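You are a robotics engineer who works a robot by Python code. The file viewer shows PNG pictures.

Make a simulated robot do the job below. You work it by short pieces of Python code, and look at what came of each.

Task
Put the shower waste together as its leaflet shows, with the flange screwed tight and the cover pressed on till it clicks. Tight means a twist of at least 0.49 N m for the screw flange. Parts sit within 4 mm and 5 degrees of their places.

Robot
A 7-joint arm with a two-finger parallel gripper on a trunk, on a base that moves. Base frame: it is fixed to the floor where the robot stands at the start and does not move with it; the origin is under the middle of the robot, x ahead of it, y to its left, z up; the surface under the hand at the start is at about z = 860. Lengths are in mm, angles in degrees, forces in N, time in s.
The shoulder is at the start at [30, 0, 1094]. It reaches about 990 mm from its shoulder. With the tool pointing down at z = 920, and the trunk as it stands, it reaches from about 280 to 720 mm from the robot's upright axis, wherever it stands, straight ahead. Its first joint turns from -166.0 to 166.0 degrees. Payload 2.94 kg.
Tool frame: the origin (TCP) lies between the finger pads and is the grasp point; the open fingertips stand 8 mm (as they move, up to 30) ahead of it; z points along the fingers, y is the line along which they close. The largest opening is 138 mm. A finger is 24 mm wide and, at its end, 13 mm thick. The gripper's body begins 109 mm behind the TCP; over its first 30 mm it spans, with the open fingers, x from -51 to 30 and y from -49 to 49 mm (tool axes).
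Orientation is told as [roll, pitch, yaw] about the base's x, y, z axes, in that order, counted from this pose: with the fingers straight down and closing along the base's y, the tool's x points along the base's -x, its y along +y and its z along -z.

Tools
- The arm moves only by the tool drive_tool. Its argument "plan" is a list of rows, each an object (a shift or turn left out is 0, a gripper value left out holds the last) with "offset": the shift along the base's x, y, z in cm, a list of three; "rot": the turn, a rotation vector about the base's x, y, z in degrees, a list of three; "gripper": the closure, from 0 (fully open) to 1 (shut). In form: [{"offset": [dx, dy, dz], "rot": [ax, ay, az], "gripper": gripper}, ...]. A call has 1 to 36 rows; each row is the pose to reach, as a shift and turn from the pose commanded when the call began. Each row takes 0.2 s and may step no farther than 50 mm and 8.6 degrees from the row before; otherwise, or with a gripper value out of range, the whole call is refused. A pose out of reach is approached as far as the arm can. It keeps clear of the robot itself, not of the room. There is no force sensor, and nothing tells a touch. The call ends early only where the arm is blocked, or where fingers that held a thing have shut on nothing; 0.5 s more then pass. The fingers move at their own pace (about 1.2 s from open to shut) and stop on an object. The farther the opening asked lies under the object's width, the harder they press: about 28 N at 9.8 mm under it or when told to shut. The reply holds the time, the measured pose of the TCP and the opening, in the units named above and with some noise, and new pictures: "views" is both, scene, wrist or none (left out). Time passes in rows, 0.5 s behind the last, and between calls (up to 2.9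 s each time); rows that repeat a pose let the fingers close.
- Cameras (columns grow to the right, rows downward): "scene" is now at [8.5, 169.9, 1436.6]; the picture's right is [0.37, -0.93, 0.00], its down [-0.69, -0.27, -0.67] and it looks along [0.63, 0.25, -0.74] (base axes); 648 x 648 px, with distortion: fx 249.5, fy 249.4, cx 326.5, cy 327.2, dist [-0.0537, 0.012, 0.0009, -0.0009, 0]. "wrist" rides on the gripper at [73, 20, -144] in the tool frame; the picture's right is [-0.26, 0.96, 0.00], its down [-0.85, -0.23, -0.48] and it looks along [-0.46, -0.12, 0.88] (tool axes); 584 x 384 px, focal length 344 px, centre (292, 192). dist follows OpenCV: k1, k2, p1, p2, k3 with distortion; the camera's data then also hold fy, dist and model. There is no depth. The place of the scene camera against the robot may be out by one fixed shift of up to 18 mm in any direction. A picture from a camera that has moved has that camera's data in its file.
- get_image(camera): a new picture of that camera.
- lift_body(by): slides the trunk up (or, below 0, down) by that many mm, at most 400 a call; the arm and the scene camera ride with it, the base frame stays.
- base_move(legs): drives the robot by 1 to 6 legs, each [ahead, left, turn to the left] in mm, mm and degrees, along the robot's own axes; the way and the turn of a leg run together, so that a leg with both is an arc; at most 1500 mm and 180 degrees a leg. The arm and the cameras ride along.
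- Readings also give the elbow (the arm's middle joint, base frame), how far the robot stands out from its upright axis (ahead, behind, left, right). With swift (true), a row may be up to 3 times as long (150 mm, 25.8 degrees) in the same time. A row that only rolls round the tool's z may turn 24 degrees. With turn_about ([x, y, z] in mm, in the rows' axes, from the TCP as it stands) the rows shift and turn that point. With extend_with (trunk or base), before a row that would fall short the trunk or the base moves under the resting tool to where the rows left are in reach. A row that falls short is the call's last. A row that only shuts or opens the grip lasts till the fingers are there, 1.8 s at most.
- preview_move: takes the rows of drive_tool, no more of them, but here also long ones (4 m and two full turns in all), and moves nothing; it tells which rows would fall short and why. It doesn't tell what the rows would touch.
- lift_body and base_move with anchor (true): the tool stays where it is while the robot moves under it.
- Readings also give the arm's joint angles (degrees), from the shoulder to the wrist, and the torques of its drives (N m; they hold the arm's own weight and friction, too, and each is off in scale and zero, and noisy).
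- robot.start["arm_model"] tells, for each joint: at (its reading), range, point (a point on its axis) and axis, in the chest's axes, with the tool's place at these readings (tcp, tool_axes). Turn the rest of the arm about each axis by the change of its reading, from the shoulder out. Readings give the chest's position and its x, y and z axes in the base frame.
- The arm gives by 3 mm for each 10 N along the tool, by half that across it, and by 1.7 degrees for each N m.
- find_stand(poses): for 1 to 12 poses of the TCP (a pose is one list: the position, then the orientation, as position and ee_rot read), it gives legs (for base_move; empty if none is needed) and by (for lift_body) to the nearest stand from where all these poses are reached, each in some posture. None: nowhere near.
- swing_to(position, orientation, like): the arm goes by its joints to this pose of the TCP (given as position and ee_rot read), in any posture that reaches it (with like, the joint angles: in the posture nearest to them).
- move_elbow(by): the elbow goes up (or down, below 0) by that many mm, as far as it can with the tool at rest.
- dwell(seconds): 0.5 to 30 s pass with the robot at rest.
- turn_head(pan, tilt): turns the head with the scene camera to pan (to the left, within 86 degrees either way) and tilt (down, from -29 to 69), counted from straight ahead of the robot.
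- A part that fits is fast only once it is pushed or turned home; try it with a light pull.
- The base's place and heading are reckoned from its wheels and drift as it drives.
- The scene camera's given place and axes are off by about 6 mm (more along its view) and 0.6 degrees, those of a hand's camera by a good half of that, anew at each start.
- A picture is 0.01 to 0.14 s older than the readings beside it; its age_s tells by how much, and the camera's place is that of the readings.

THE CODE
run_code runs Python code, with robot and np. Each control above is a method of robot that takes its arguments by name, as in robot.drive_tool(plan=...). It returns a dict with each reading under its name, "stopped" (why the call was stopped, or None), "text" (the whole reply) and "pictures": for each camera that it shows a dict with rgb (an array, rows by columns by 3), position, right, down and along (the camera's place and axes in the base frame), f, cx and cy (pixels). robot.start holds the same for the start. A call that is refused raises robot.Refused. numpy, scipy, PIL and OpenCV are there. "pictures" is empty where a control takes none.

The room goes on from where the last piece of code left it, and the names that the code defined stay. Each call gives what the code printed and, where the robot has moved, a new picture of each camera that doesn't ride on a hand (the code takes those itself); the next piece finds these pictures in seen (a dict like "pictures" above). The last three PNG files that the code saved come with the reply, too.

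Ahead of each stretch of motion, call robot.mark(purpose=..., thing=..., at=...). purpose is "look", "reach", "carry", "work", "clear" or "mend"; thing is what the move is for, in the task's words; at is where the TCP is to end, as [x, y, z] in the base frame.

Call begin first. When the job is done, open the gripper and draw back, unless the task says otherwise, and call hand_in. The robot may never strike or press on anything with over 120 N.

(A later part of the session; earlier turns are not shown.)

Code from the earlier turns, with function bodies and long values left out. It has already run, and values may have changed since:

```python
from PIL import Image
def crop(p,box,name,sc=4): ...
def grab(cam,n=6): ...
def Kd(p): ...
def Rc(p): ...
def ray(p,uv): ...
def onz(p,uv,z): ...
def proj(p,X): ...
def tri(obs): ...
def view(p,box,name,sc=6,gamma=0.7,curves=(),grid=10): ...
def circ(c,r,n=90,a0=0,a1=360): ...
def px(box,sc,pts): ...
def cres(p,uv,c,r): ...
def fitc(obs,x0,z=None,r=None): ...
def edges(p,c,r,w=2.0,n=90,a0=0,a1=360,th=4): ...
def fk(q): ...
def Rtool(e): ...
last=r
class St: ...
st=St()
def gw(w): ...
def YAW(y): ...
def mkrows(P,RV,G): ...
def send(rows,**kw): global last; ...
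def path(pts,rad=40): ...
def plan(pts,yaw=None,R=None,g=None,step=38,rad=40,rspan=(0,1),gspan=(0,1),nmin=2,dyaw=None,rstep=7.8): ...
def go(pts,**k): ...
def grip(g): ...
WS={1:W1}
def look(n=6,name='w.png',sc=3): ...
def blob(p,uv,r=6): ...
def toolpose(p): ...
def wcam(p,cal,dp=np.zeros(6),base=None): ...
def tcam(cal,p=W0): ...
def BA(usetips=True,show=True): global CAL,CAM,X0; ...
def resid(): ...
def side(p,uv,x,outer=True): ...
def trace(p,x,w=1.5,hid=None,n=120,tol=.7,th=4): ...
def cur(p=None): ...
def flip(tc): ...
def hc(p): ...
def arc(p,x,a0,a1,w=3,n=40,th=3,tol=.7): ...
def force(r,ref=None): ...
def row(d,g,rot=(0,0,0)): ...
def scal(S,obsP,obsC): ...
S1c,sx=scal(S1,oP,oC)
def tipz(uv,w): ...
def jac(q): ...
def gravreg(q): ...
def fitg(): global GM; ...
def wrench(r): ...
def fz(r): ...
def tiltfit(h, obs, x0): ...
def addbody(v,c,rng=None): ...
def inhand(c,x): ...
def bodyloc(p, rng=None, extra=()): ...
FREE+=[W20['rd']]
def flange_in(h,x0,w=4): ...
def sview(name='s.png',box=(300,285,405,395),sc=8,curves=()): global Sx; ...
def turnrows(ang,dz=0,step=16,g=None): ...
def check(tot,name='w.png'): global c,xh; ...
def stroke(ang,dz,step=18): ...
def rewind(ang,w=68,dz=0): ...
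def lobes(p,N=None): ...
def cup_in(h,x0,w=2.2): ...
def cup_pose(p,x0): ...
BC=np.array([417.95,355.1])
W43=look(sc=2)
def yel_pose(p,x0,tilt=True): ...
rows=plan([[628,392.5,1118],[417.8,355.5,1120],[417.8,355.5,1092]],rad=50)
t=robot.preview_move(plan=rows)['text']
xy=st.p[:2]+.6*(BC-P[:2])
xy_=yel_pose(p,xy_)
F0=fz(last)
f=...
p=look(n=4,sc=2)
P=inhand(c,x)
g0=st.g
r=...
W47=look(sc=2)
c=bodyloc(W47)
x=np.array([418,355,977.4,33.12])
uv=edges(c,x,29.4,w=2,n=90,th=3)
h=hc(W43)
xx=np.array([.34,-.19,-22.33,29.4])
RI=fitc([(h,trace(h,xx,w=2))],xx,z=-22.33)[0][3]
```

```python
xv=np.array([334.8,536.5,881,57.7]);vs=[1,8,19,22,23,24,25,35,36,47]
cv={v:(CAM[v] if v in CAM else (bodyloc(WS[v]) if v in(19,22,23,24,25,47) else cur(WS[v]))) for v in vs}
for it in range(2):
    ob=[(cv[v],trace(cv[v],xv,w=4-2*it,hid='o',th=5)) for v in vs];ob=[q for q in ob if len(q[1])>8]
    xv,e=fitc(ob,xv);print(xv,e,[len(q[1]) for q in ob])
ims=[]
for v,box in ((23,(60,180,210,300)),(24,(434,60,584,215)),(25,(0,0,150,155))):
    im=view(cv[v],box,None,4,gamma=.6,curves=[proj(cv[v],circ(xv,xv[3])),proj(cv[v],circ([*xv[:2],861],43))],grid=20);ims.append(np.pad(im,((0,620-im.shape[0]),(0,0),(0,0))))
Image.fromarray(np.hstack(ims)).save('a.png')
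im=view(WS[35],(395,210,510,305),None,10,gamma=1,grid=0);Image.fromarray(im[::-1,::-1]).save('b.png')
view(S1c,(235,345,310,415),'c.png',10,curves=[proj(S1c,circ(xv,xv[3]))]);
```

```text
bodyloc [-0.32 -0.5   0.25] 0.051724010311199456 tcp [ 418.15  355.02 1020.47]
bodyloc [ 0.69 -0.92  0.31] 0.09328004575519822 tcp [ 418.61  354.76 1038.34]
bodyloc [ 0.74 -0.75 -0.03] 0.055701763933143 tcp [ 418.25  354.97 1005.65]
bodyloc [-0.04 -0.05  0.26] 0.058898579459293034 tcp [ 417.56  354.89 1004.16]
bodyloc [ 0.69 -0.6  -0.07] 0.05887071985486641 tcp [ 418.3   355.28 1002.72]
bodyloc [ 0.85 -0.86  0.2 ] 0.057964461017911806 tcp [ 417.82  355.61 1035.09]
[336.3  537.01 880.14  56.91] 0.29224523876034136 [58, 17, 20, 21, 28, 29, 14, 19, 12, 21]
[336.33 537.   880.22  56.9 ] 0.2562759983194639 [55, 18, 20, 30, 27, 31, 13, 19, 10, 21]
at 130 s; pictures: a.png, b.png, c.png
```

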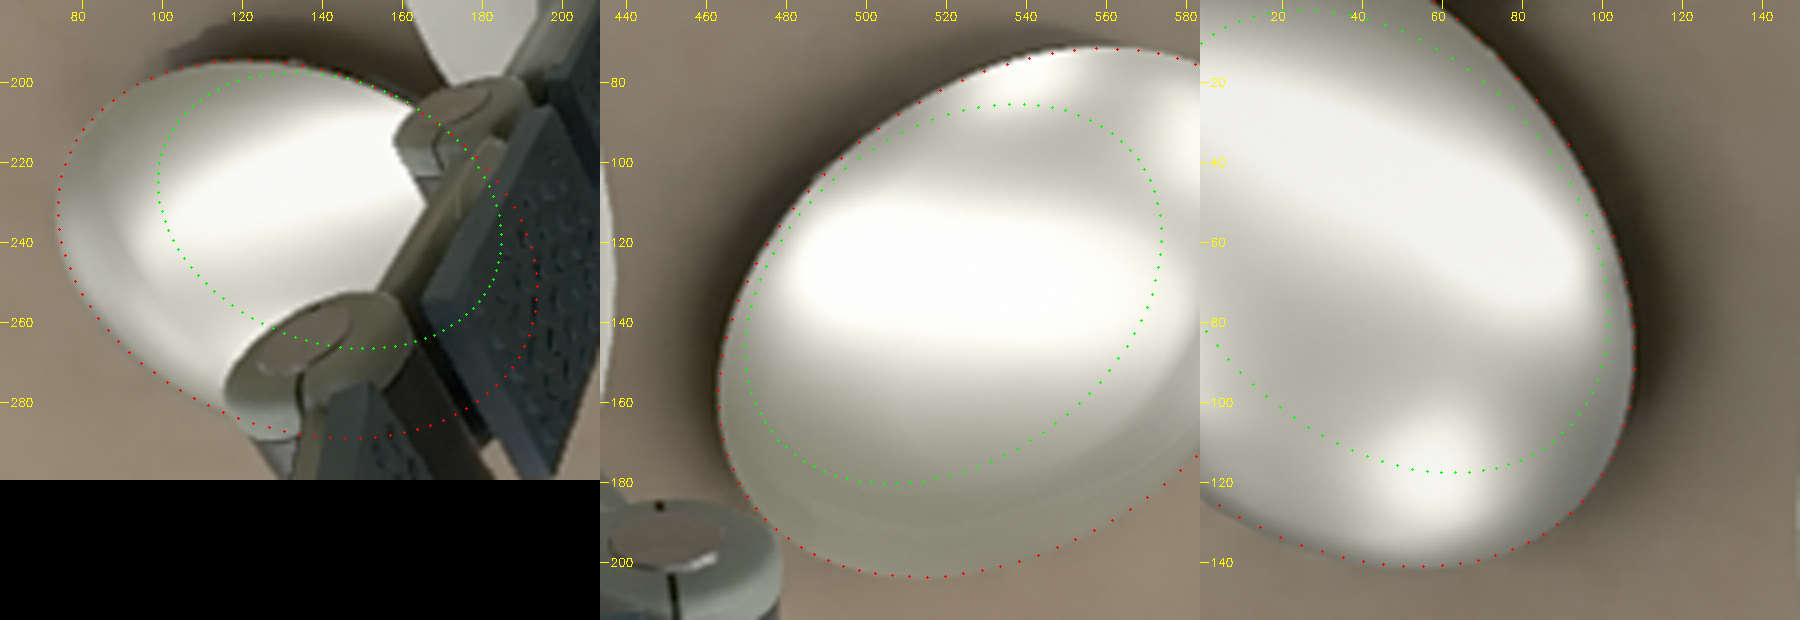

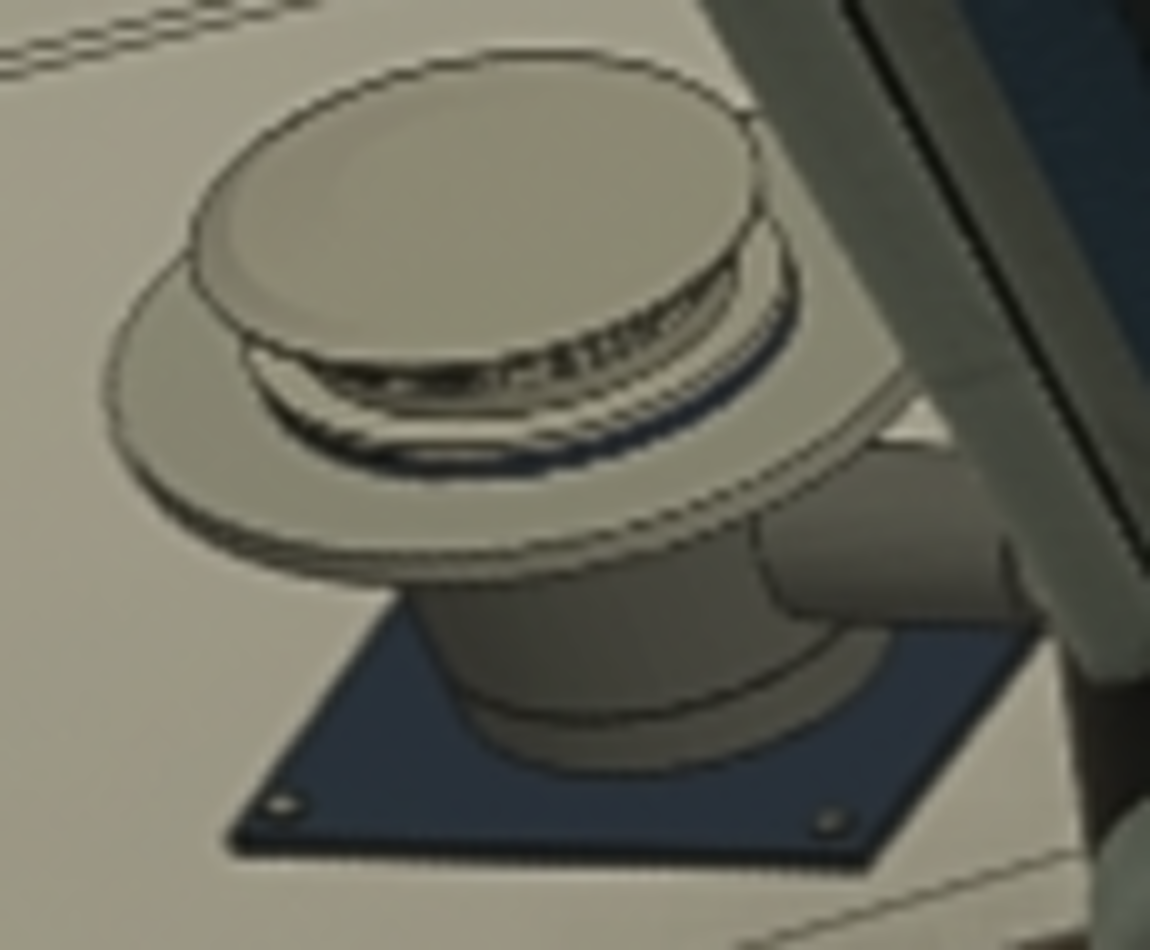

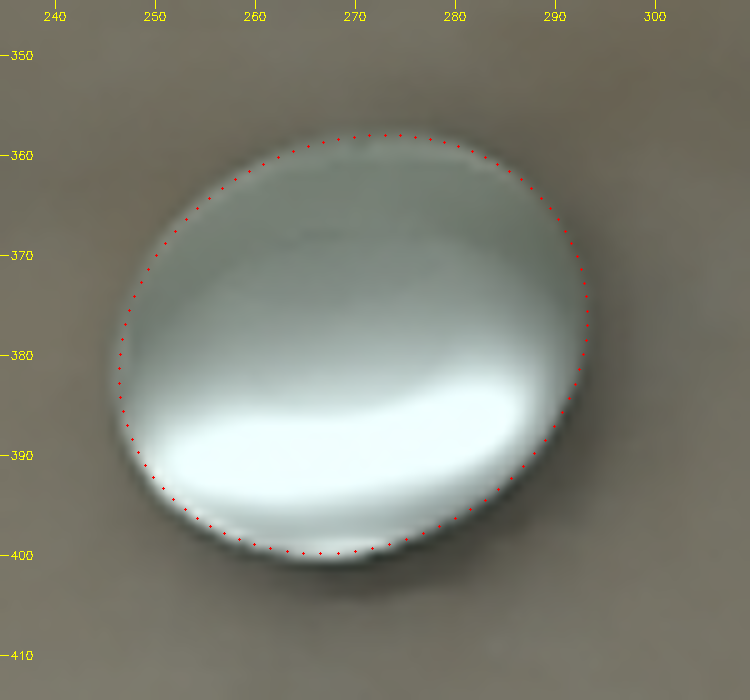

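```python
robot.mark(purpose='reach',thing='cover',at=[336,537,890])
rows=plan([[338,533,1032],[336.3,537,925]],g=gw(128),gspan=(0,.35),rad=50)
t=robot.preview_move(plan=rows)['text'];print(len(rows),t);assert 'every row' in t
r=send(rows);FREE.append(r);fitg();W48=look(sc=2);c=cur()
uv=trace(c,xv,w=5,th=5);print(len(uv),fitc([(c,uv)],xv,r=57),fitc([(c,uv)],xv,z=880.2),c['tcp'])
```

```text
11 every row is in reach
t 132.9 cmd [336.3 537.  925. ] [ 0.  0. 10.] | got [337.0, 536.9, 923.0] [-0.2, -0.1, 10.0] w 127.6 
  q [19.6, 24.0, 64.9, 127.3, -30.8, 46.4, 71.3] tau [0.33, -11.53, 3.65, -3.79, 0.05, -0.04, 0.02] chest z 1093.9
[ 21.59 -18.13  44.46  44.38  -0.25  -0.56   0.07   3.13   0.05   0.02   0.  ] [0.36 0.48 0.5  0.34 0.07 0.09 0.04]
wrist view 48
115 (array([336.27, 536.96, 880.53,  57.  ]), np.float64(0.0975060667880463)) (array([336.41, 536.95, 880.2 ,  57.1 ]), np.float64(0.09750661502981564)) [337.53 536.97 923.94]
at 133 s; pictures: scene, w.png
```

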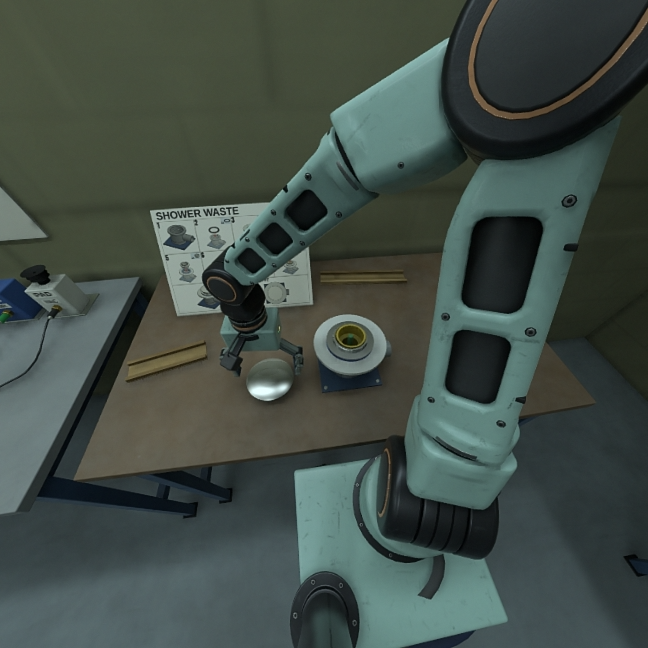

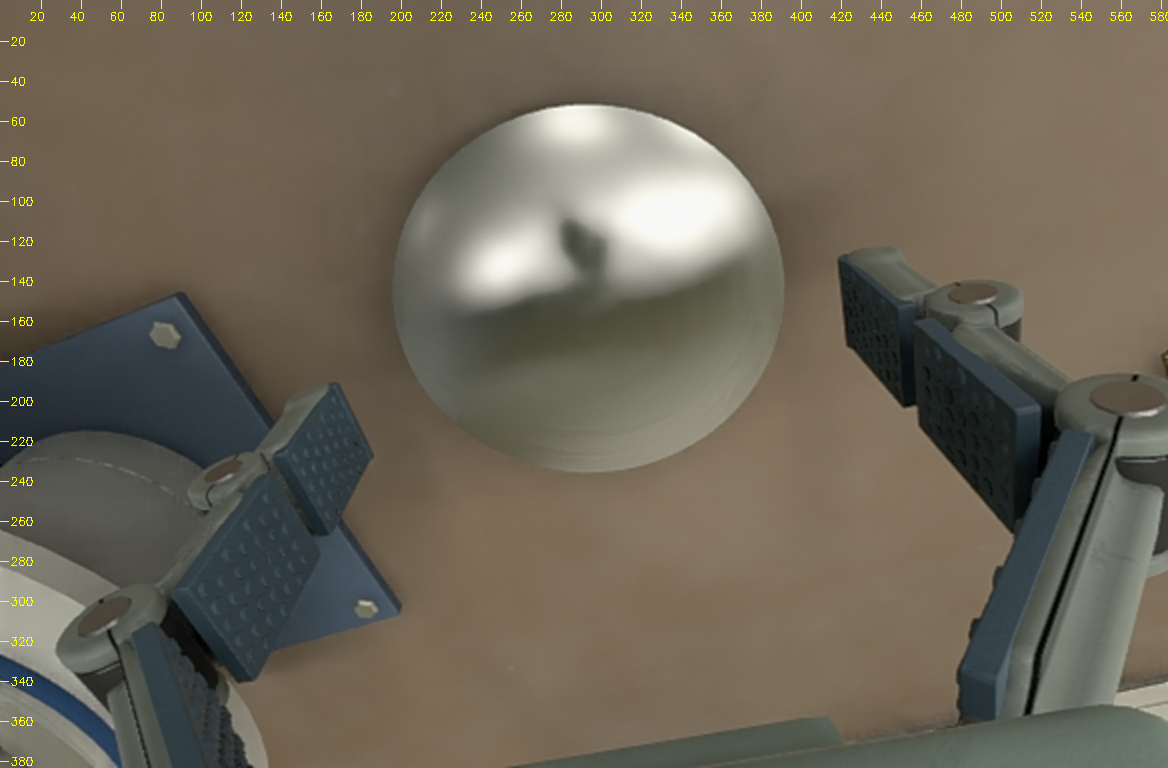

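```python
tgt=st.p+[-.8,0,-35];rows=plan([tgt],step=14);d=tgt-st.p;rows+=[row(d,gw(104))]
r=send(rows);print(fz(r));W49=look(sc=2)
def cov_pose(p,x0,w=4):
    h=hc(p);uv=trace(h,np.r_[x0[:3],57],w=w,th=4);x,e=fitc([(h,uv)],np.r_[x0[:3],57],r=57);xt,e2=tiltfit(h,[(uv,57,0)],x);print('cover',len(uv),x,round(e,2),xt,round(e2,2));return xt
cov_pose(W48,[-1,0,-43.4]);xk=cov_pose(W49,[0,0,-8.5])
```

```text
t 134.9 cmd [335.5 537.  890. ] [ 0.  0. 10.] | got [334.6, 536.5, 888.7] [-0.2, -0.1, 10.0] w 113.3 
  q [14.4, 28.2, 59.4, 129.1, -37.6, 42.2, 77.1] tau [0.41, -12.6, 3.6, -3.52, 0.14, -0.04, -0.05] chest z 1093.7
[-1.12 -0.37 -1.47  0.1 ]
wrist view 49
cover 117 [ -1.31   0.41 -43.48  57.  ] 0.11 [ -1.31   0.42 -43.53  -0.06  -0.07] 0.11
cover 106 [ 0.62  0.04 -8.74 57.  ] 0.11 [ 0.61  0.02 -8.75  0.05 -0.02] 0.11
at 135 s; pictures: scene, w.png
```

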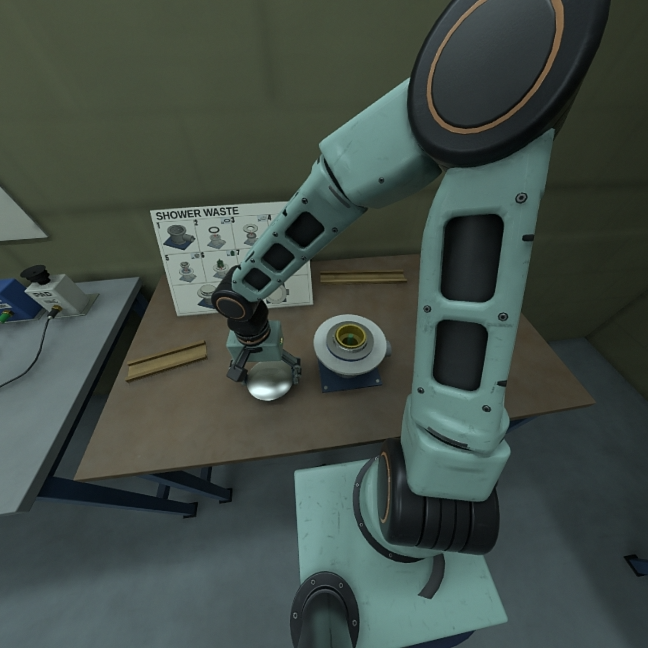

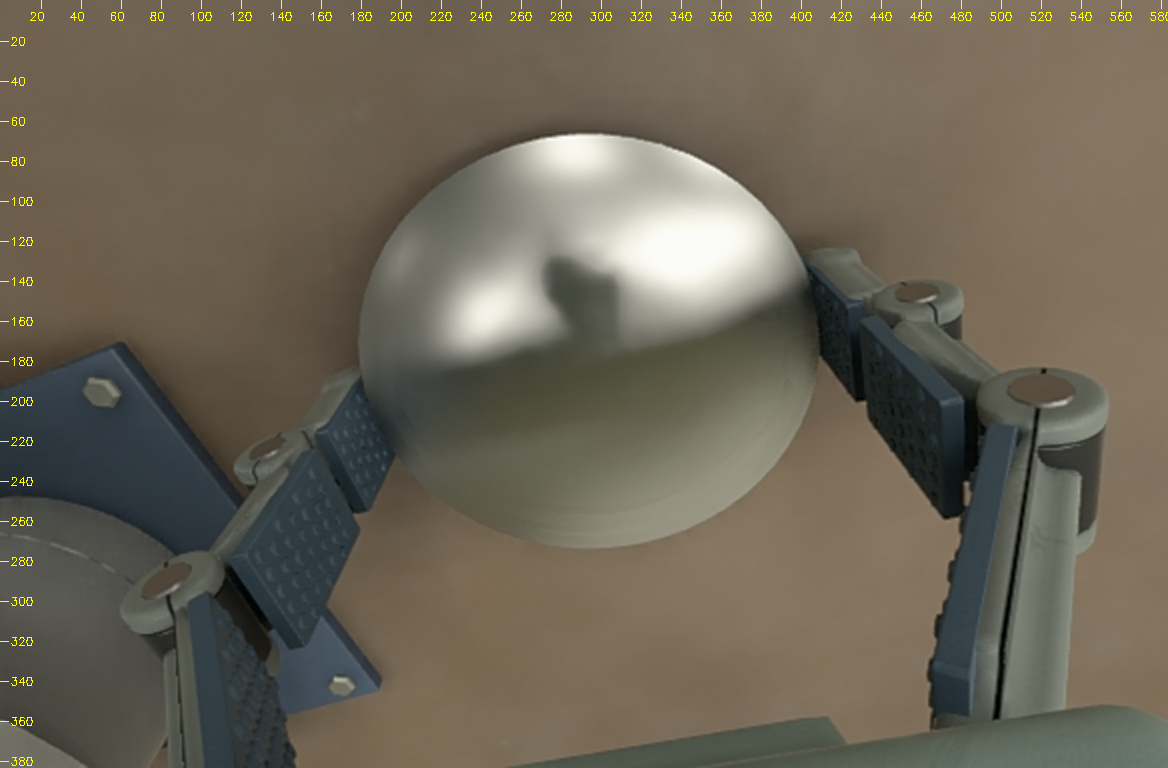

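```python
robot.mark(purpose='carry',thing='cover',at=[417.4,355,997])
rows=plan([[336,536,1046],[417.4,355.6,1048],[417.4,355.6,1016]],rad=45)
t=robot.preview_move(plan=rows)['text'];print(len(rows),t);assert 'every row' in t
r=send(rows);F0=fz(r);print(F0);p=look(sc=2);xk=cov_pose(p,xk,3);c=bodyloc(p);P=inhand(c,xk);print(P);sview();
```

```text
13 every row is in reach
t 138.0 cmd [ 417.4  355.6 1016. ] [ 0.  0. 10.] | got [416.3, 353.7, 1013.5] [-0.2, -0.2, 10.0] w 112.4 
  q [84.3, 31.8, 106.0, 128.3, -34.1, 65.7, 45.6] tau [-0.82, -5.66, 4.12, -5.06, 0.08, 0.09, -0.07] chest z 1093.8
[-0.73  0.53 -0.86  0.06]
wrist view 50
cover 104 [ 0.69 -0.02 -9.01 57.  ] 0.12 [ 0.69 -0.05 -9.02  0.11 -0.04] 0.11
bodyloc [0.37 0.19 0.85] 0.053989466533391 tcp [ 416.69  353.75 1014.49]
[ 417.4   353.79 1005.47]
at 138 s; pictures: scene, w.png, s.png
```

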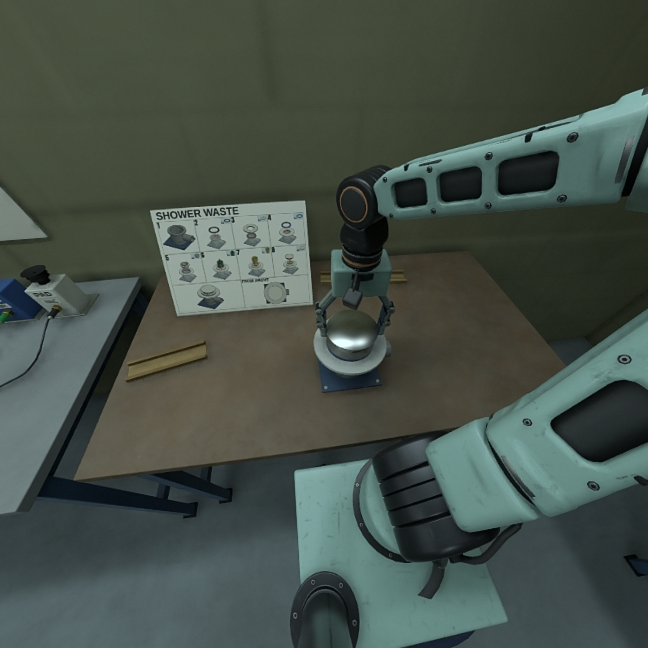

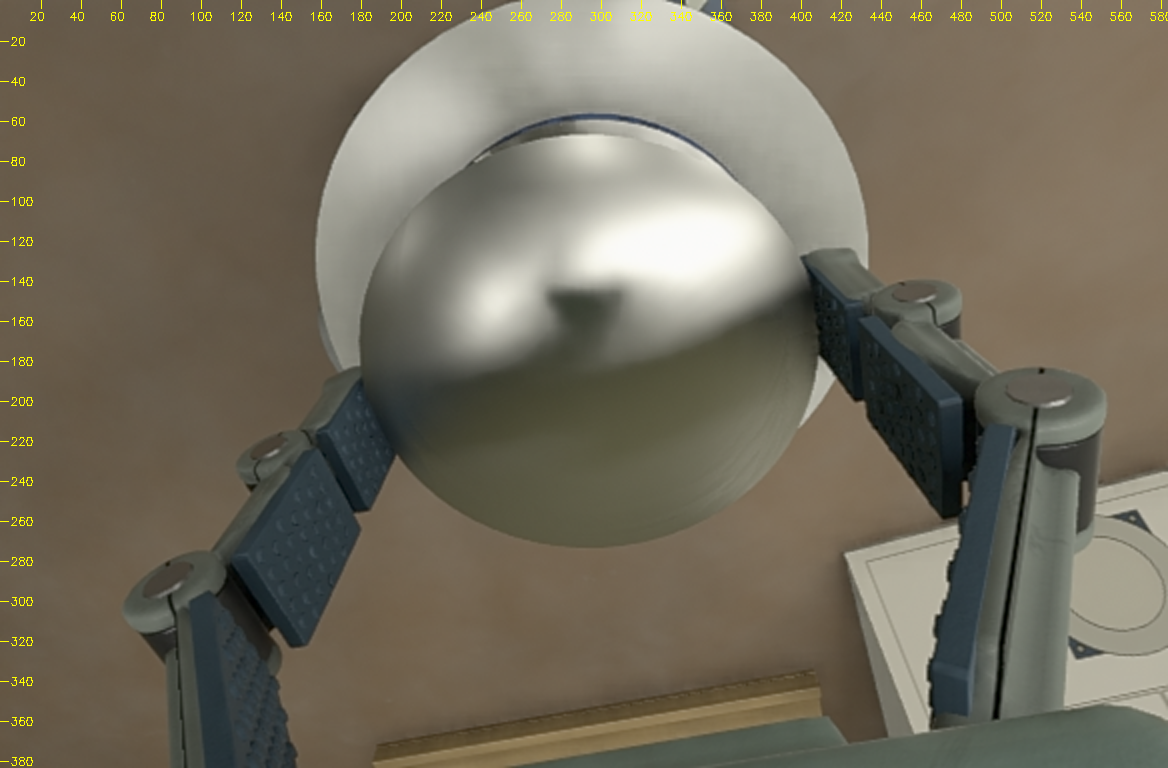

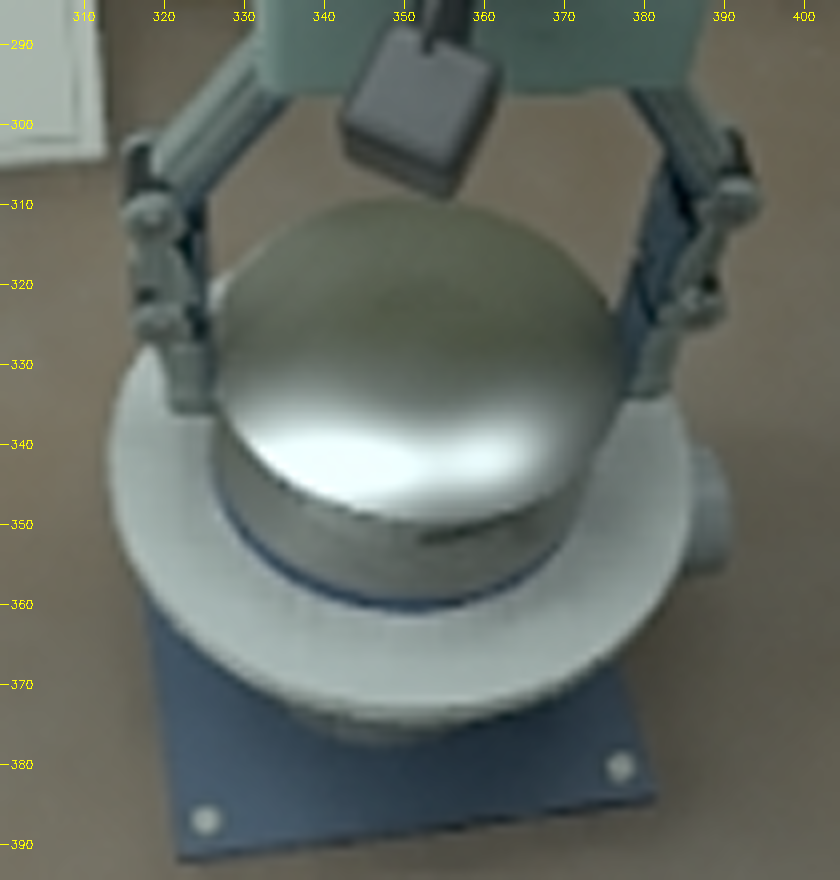

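```python
def cchk(name=None):
    global xk,c
    p=look(n=4,sc=2,name=name);xk=cov_pose(p,xk,3);c=bodyloc(p);P=inhand(c,xk);f=fz(last)-F0;print('>>> cover rim at',P,'load',f);return P,f
r=go([[417.8,356.5,1012],[417.8,356.5,1003]],step=5,rad=2);P,f=cchk('w.png')
if f[2]<5:
    r=go([np.r_[st.p[:2]+.6*(BC-P[:2]),998.5]],step=4);P,f=cchk('w.png')
sview();
```

```text
t 139.3 cmd [ 417.8  356.5 1003. ] [ 0.  0. 10.] | got [418.5, 355.4, 1001.5] [-0.2, -0.1, 10.0] w 112.4 
  q [82.3, 31.3, 103.2, 129.2, -34.7, 63.4, 45.9] tau [0.35, -6.57, 5.23, -4.51, -0.06, -0.08, 0.04] chest z 1093.8
wrist view 51
cover 101 [ 0.68 -0.   -9.04 57.  ] 0.12 [ 0.68 -0.02 -9.08  0.05 -0.08] 0.12
bodyloc [-0.5   0.03  0.16] 0.06881695935682439 tcp [ 417.76  355.56 1002.06]
>>> cover rim at [418.44 355.63 992.98] load [ 0.45 -0.67 -0.5  -0.04]
t 140.0 cmd [417.5  356.18 998.5 ] [ 0.  0. 10.] | got [418.3, 355.1, 998.2] [-0.1, -0.1, 10.0] w 112.4 
  q [82.0, 31.3, 102.4, 129.6, -35.0, 62.7, 45.9] tau [0.19, -6.47, 4.38, -4.62, -0.25, 0.07, -0.04] chest z 1093.9
wrist view 52
cover 101 [ 0.65 -0.02 -9.08 57.  ] 0.12 [ 0.65 -0.02 -9.05  0.01  0.03] 0.11
bodyloc [-0.45  0.25 -0.2 ] 0.06499598205540238 tcp [417.75 355.09 998.05]
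>>> cover rim at [418.41 355.17 988.99] load [-0.46  0.48  0.38 -0.05]
at 140 s; pictures: scene, w.png, s.png
```

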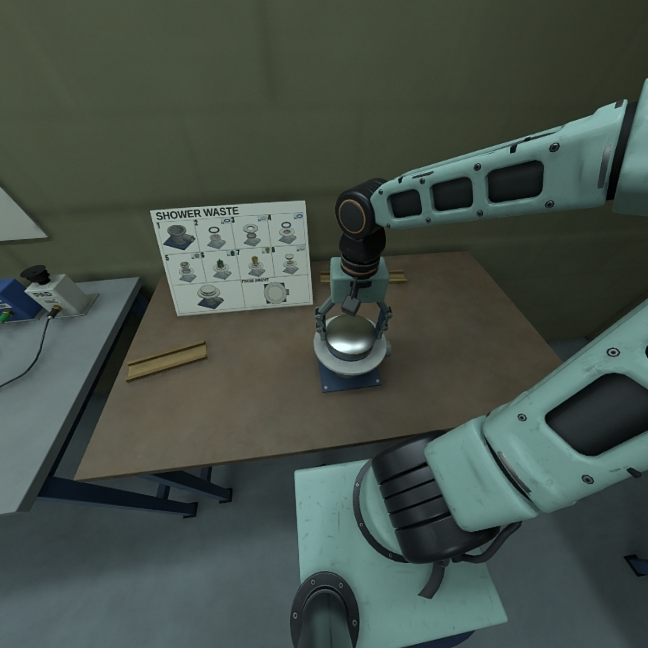

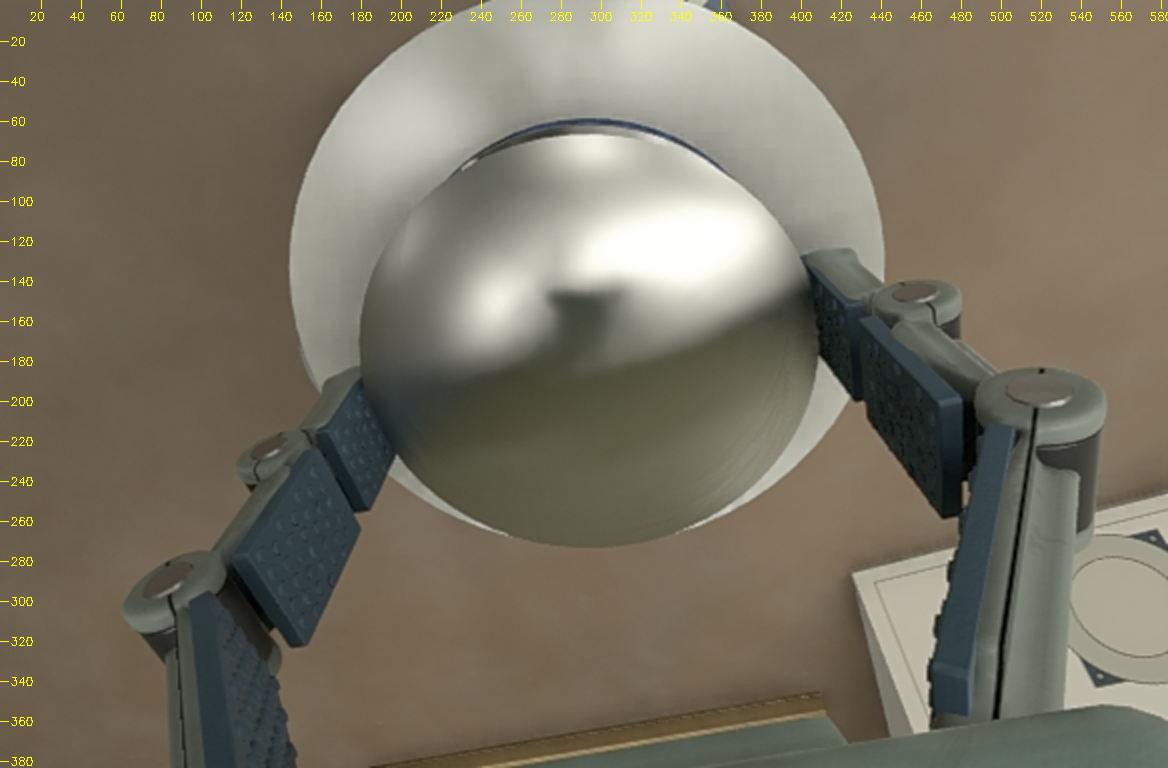

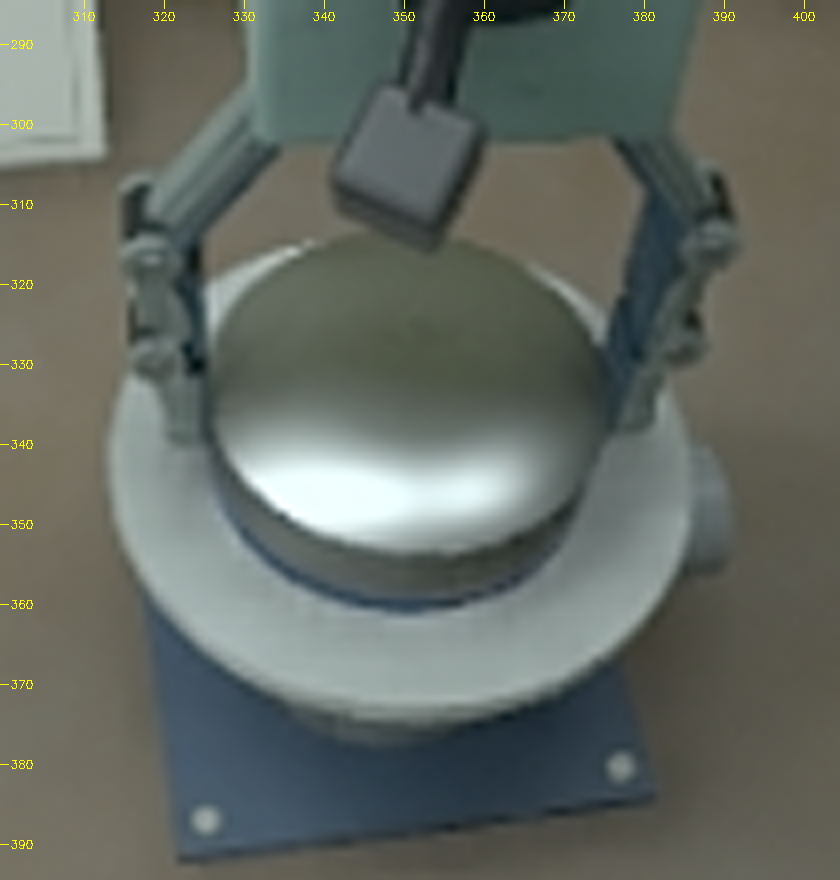

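```python
robot.mark(purpose='work',thing='cover',at=[417.5,355.1,994])
for i in range(3):
    r=send([row((0,0,-1.8),st.g),row((0,0,-3.6),st.g)]);P,f=cchk('w.png')
    if f[2]>22 or r['stopped'] or xk[2]>-6:break
sview();
```

```text
t 140.6 cmd [417.5  356.18 994.9 ] [ 0.  0. 10.] | got [417.8, 354.8, 995.4] [-0.2, -0.2, 9.9] w 112.8 
  q [81.8, 31.2, 102.2, 129.7, -35.1, 62.5, 46.0] tau [-0.95, -6.29, 2.88, -2.96, -0.18, -0.43, -0.05] chest z 1094.0
wrist view 53
cover 101 [ 0.63  0.01 -9.1  57.  ] 0.12 [ 0.62  0.   -9.03  0.03  0.09] 0.12
bodyloc [-0.58  0.09  0.99] 0.06703872649557904 tcp [417.1  355.21 997.08]
>>> cover rim at [417.74 355.29 988.05] load [-1.72 -1.14  9.7  -0.02]
t 141.2 cmd [417.5  356.18 991.3 ] [ 0.  0. 10.] | got [417.8, 354.8, 995.3] [-0.2, -0.4, 10.0] w 112.8 
  q [81.7, 31.1, 102.1, 129.8, -35.1, 62.3, 46.1] tau [-1.11, -6.42, 1.57, -1.69, -0.18, -0.73, 0.01] chest z 1093.2
wrist view 54
cover 103 [ 0.63 -0.03 -9.11 57.  ] 0.12 [ 0.62 -0.02 -8.98  0.03  0.2 ] 0.13
bodyloc [-0.16  0.48  0.99] 0.08262150057771256 tcp [417.06 355.2  996.98]
>>> cover rim at [417.73 355.26 988.01] load [-2.81 -1.77 16.78  0.09]
t 141.8 cmd [417.5  356.18 987.7 ] [ 0.  0. 10.] | got [417.7, 354.2, 992.4] [-0.2, -0.4, 9.9] w 113.3 
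  q [81.4, 31.0, 101.6, 129.9, -35.2, 61.9, 46.2] tau [-0.13, -6.27, 1.57, -1.71, -0.18, -0.63, -0.06] chest z 1093.0
wrist view 55
cover 102 [ 0.42 -0.01 -6.72 57.  ] 0.13 [ 0.41 -0.02 -6.61  0.09  0.16] 0.13
bodyloc [-0.1   0.51  0.77] 0.06967791122416889 tcp [417.32 355.18 994.57]
>>> cover rim at [417.77 355.2  987.97] load [-2.65 -1.16 16.16  0.06]
at 142 s; pictures: scene, w.png, s.png
```

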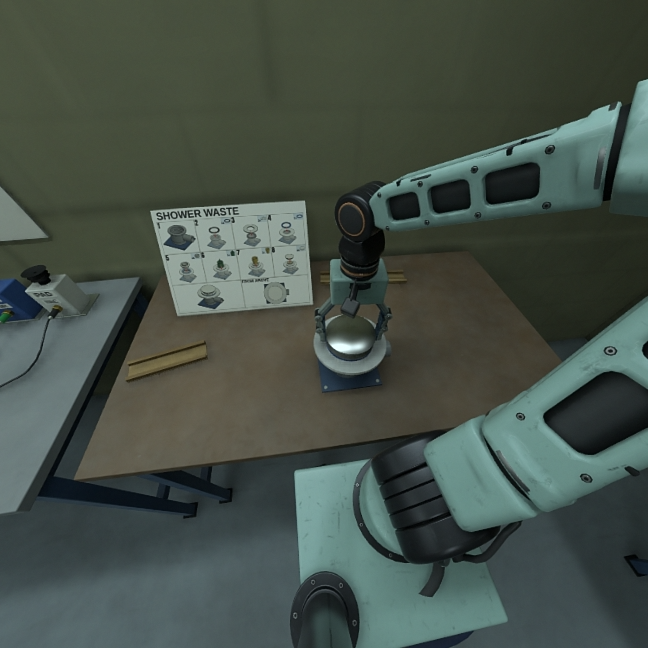

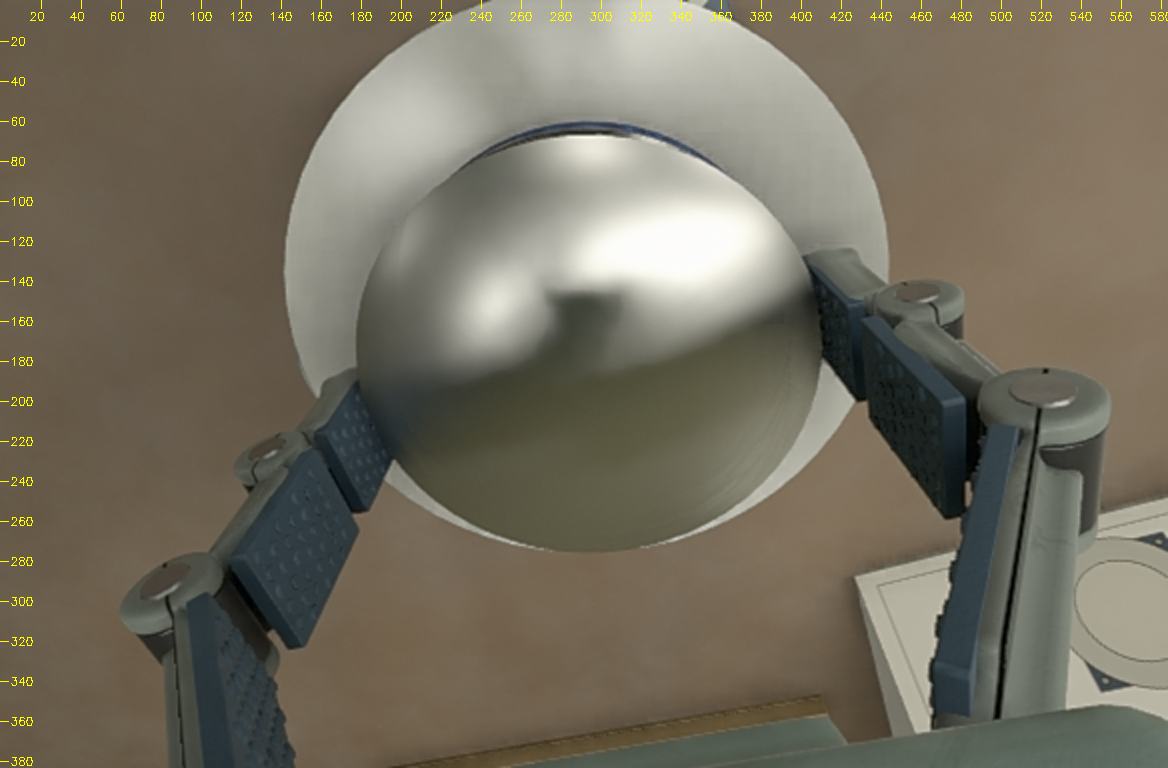

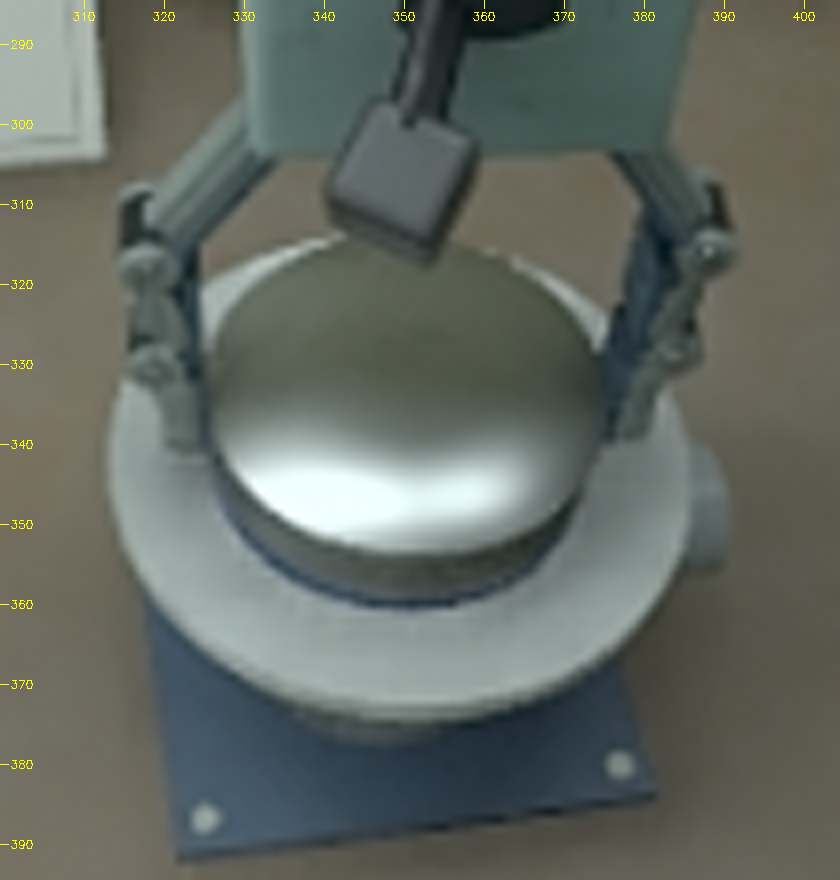

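```python
robot.mark(purpose='reach',thing='cover',at=[418,355,1028])
g0=st.g
r=send([row((0,0,6),g0),row((0,0,6.5),gw(126)),row((0,0,16),gw(126)),row((0,0,34),gw(126)),row((.3,-.3,49),gw(110)),row((.4,-.4,55),gw(70)),row((.4,-.4,55),1.0)])
F0=fz(r)
def cchk(name=None,z0=988):
    global c
    p=look(n=4,sc=2,name=name);c=bodyloc(p);x=np.array([417.8,355.2,z0,57]);uv=trace(c,x,w=3,th=4);x,e=fitc([(c,uv)],x,r=57);xt,_=tiltfit(c,[(uv,57,0)],x)
    f=fz(last)-F0;print('>>> cover rim at',x[:3],len(uv),round(e,2),'tilt',xt[3:],'load',f);return x[:3],f
P,f=cchk('a.png')
robot.mark(purpose='work',thing='cover',at=[418,355,1022])
r=go([np.r_[st.p[:2],1022]],step=7);P,f=cchk('w.png');sview();
```

```text
t 144.8 cmd [ 417.9   355.78 1042.7 ] [ 0.  0. 10.] | got [418.2, 353.4, 1042.3] [-0.1, -0.4, 9.9] w 0.0 
  q [87.1, 32.0, 110.6, 125.2, -32.0, 70.1, 44.5] tau [-0.22, -5.9, 4.56, -4.67, 0.05, -0.03, 0.0] chest z 1092.7
wrist view 56
bodyloc [-0.24  0.97  0.83] 0.05697995515552312 tcp [ 417.69  354.51 1043.11]
>>> cover rim at [417.79 355.2  987.94] 89 0.14 tilt [-0.02 -0.29] load [0. 0. 0. 0.]
t 146.2 cmd [ 417.9   355.78 1022.  ] [ 0.  0. 10.] | got [417.2, 354.0, 1025.1] [-0.1, -0.4, 9.9] w 0.0 
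  q [85.7, 31.5, 107.8, 127.1, -33.0, 67.0, 44.9] tau [-1.07, -5.66, 2.19, -2.27, 0.07, -0.44, -0.03] chest z 1094.5
wrist view 57
bodyloc [0.03 0.   0.32] 0.058199144450195174 tcp [ 417.42  354.42 1025.77]
>>> cover rim at [417.75 355.25 988.07] 89 0.13 tilt [-0.05 -0.26] load [-1.67 -0.95 11.41  0.07]
at 146 s; pictures: scene, a.png, w.png, s.png
```

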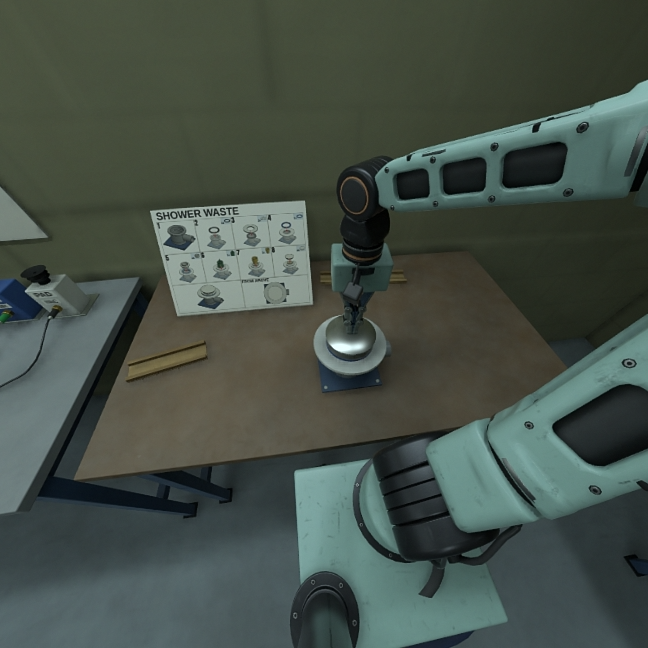

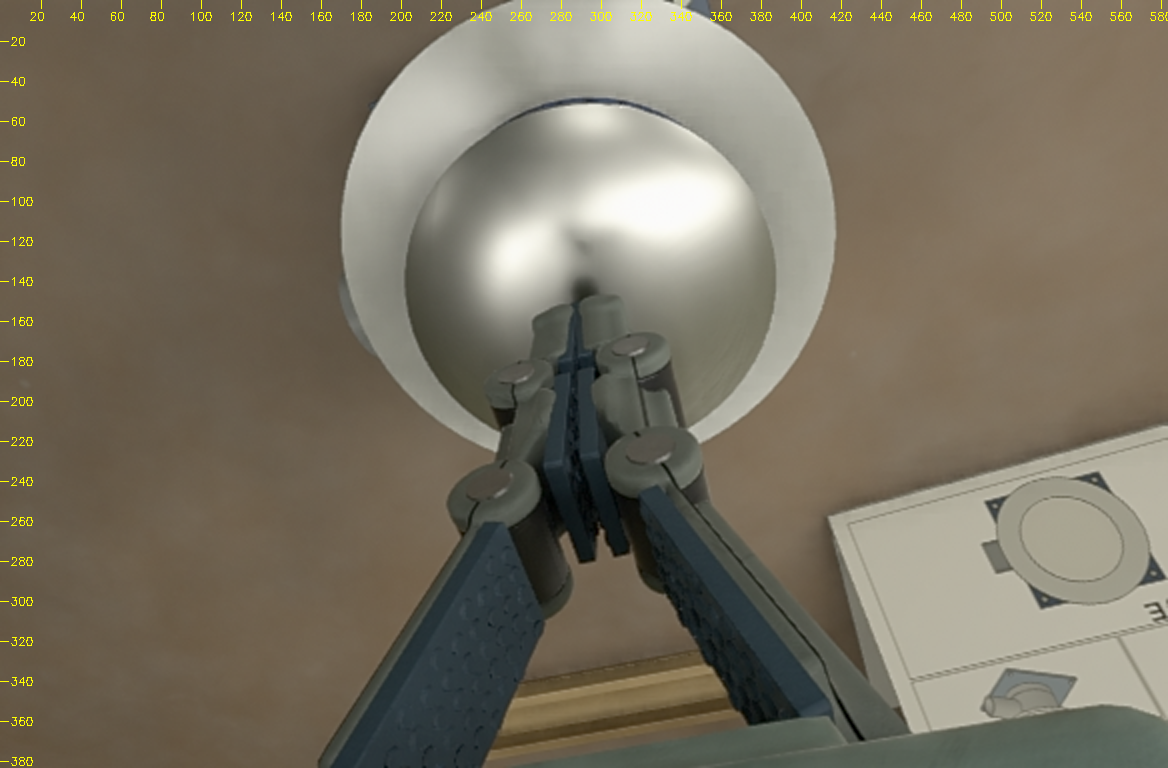

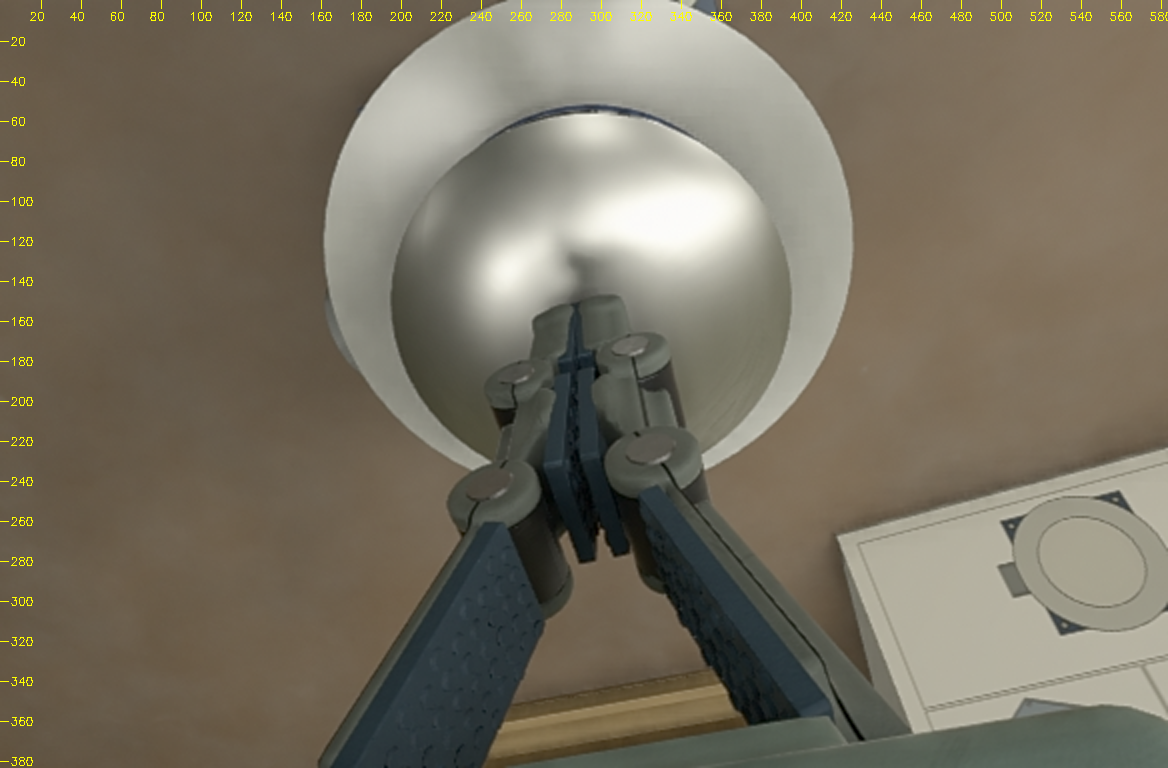

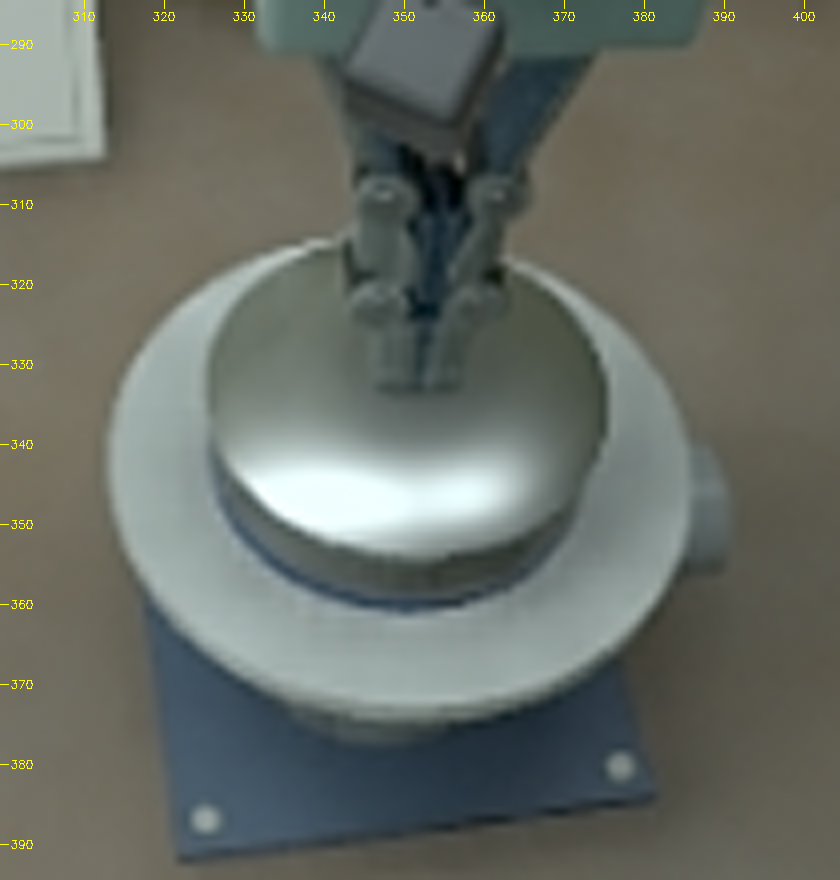

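```python
for dz in (7,5.5):
    r=send([row((0,0,-dz/3),1),row((0,0,-2*dz/3),1),row((0,0,-dz),1)]);P,f=cchk('w.png',z0=987.3)
    if P[2]<987 or r['stopped'] or f[2]>45:break
sview();
```

```text
t 147.0 cmd [ 417.9   355.78 1015.  ] [ 0.  0. 10.] | got [417.2, 354.0, 1025.0] [-0.2, -0.5, 9.9] w 0.0 
  q [85.3, 31.3, 107.4, 127.1, -33.0, 66.8, 44.9] tau [-2.08, -5.62, 0.26, 0.8, 0.7, -1.51, 0.11] chest z 1093.7
wrist view 58
bodyloc [ 0.02  0.39 -0.03] 0.06431216454461838 tcp [ 417.48  354.55 1025.75]
>>> cover rim at [417.82 355.29 988.07] 89 0.1 tilt [-0.03 -0.11] load [-2.86 -5.11 26.21  0.29]
t 147.8 cmd [ 417.9   355.78 1009.5 ] [ 0.  0. 10.] | got [417.2, 354.0, 1025.0] [0.0, -0.5, 9.8] w 0.0 
  q [85.2, 31.2, 107.2, 127.0, -33.0, 66.7, 44.8] tau [-0.93, -4.58, -1.85, 3.46, 0.15, -1.68, 0.0] chest z 1094.0
wrist view 59
bodyloc [ 0.09  0.17 -0.04] 0.057240144820189916 tcp [ 417.54  354.31 1025.68]
>>> cover rim at [417.88 355.16 988.06] 89 0.1 tilt [ 0.15 -0.1 ] load [-5.02 -4.2  37.71  0.2 ]
at 148 s; pictures: scene, w.png, s.png
```

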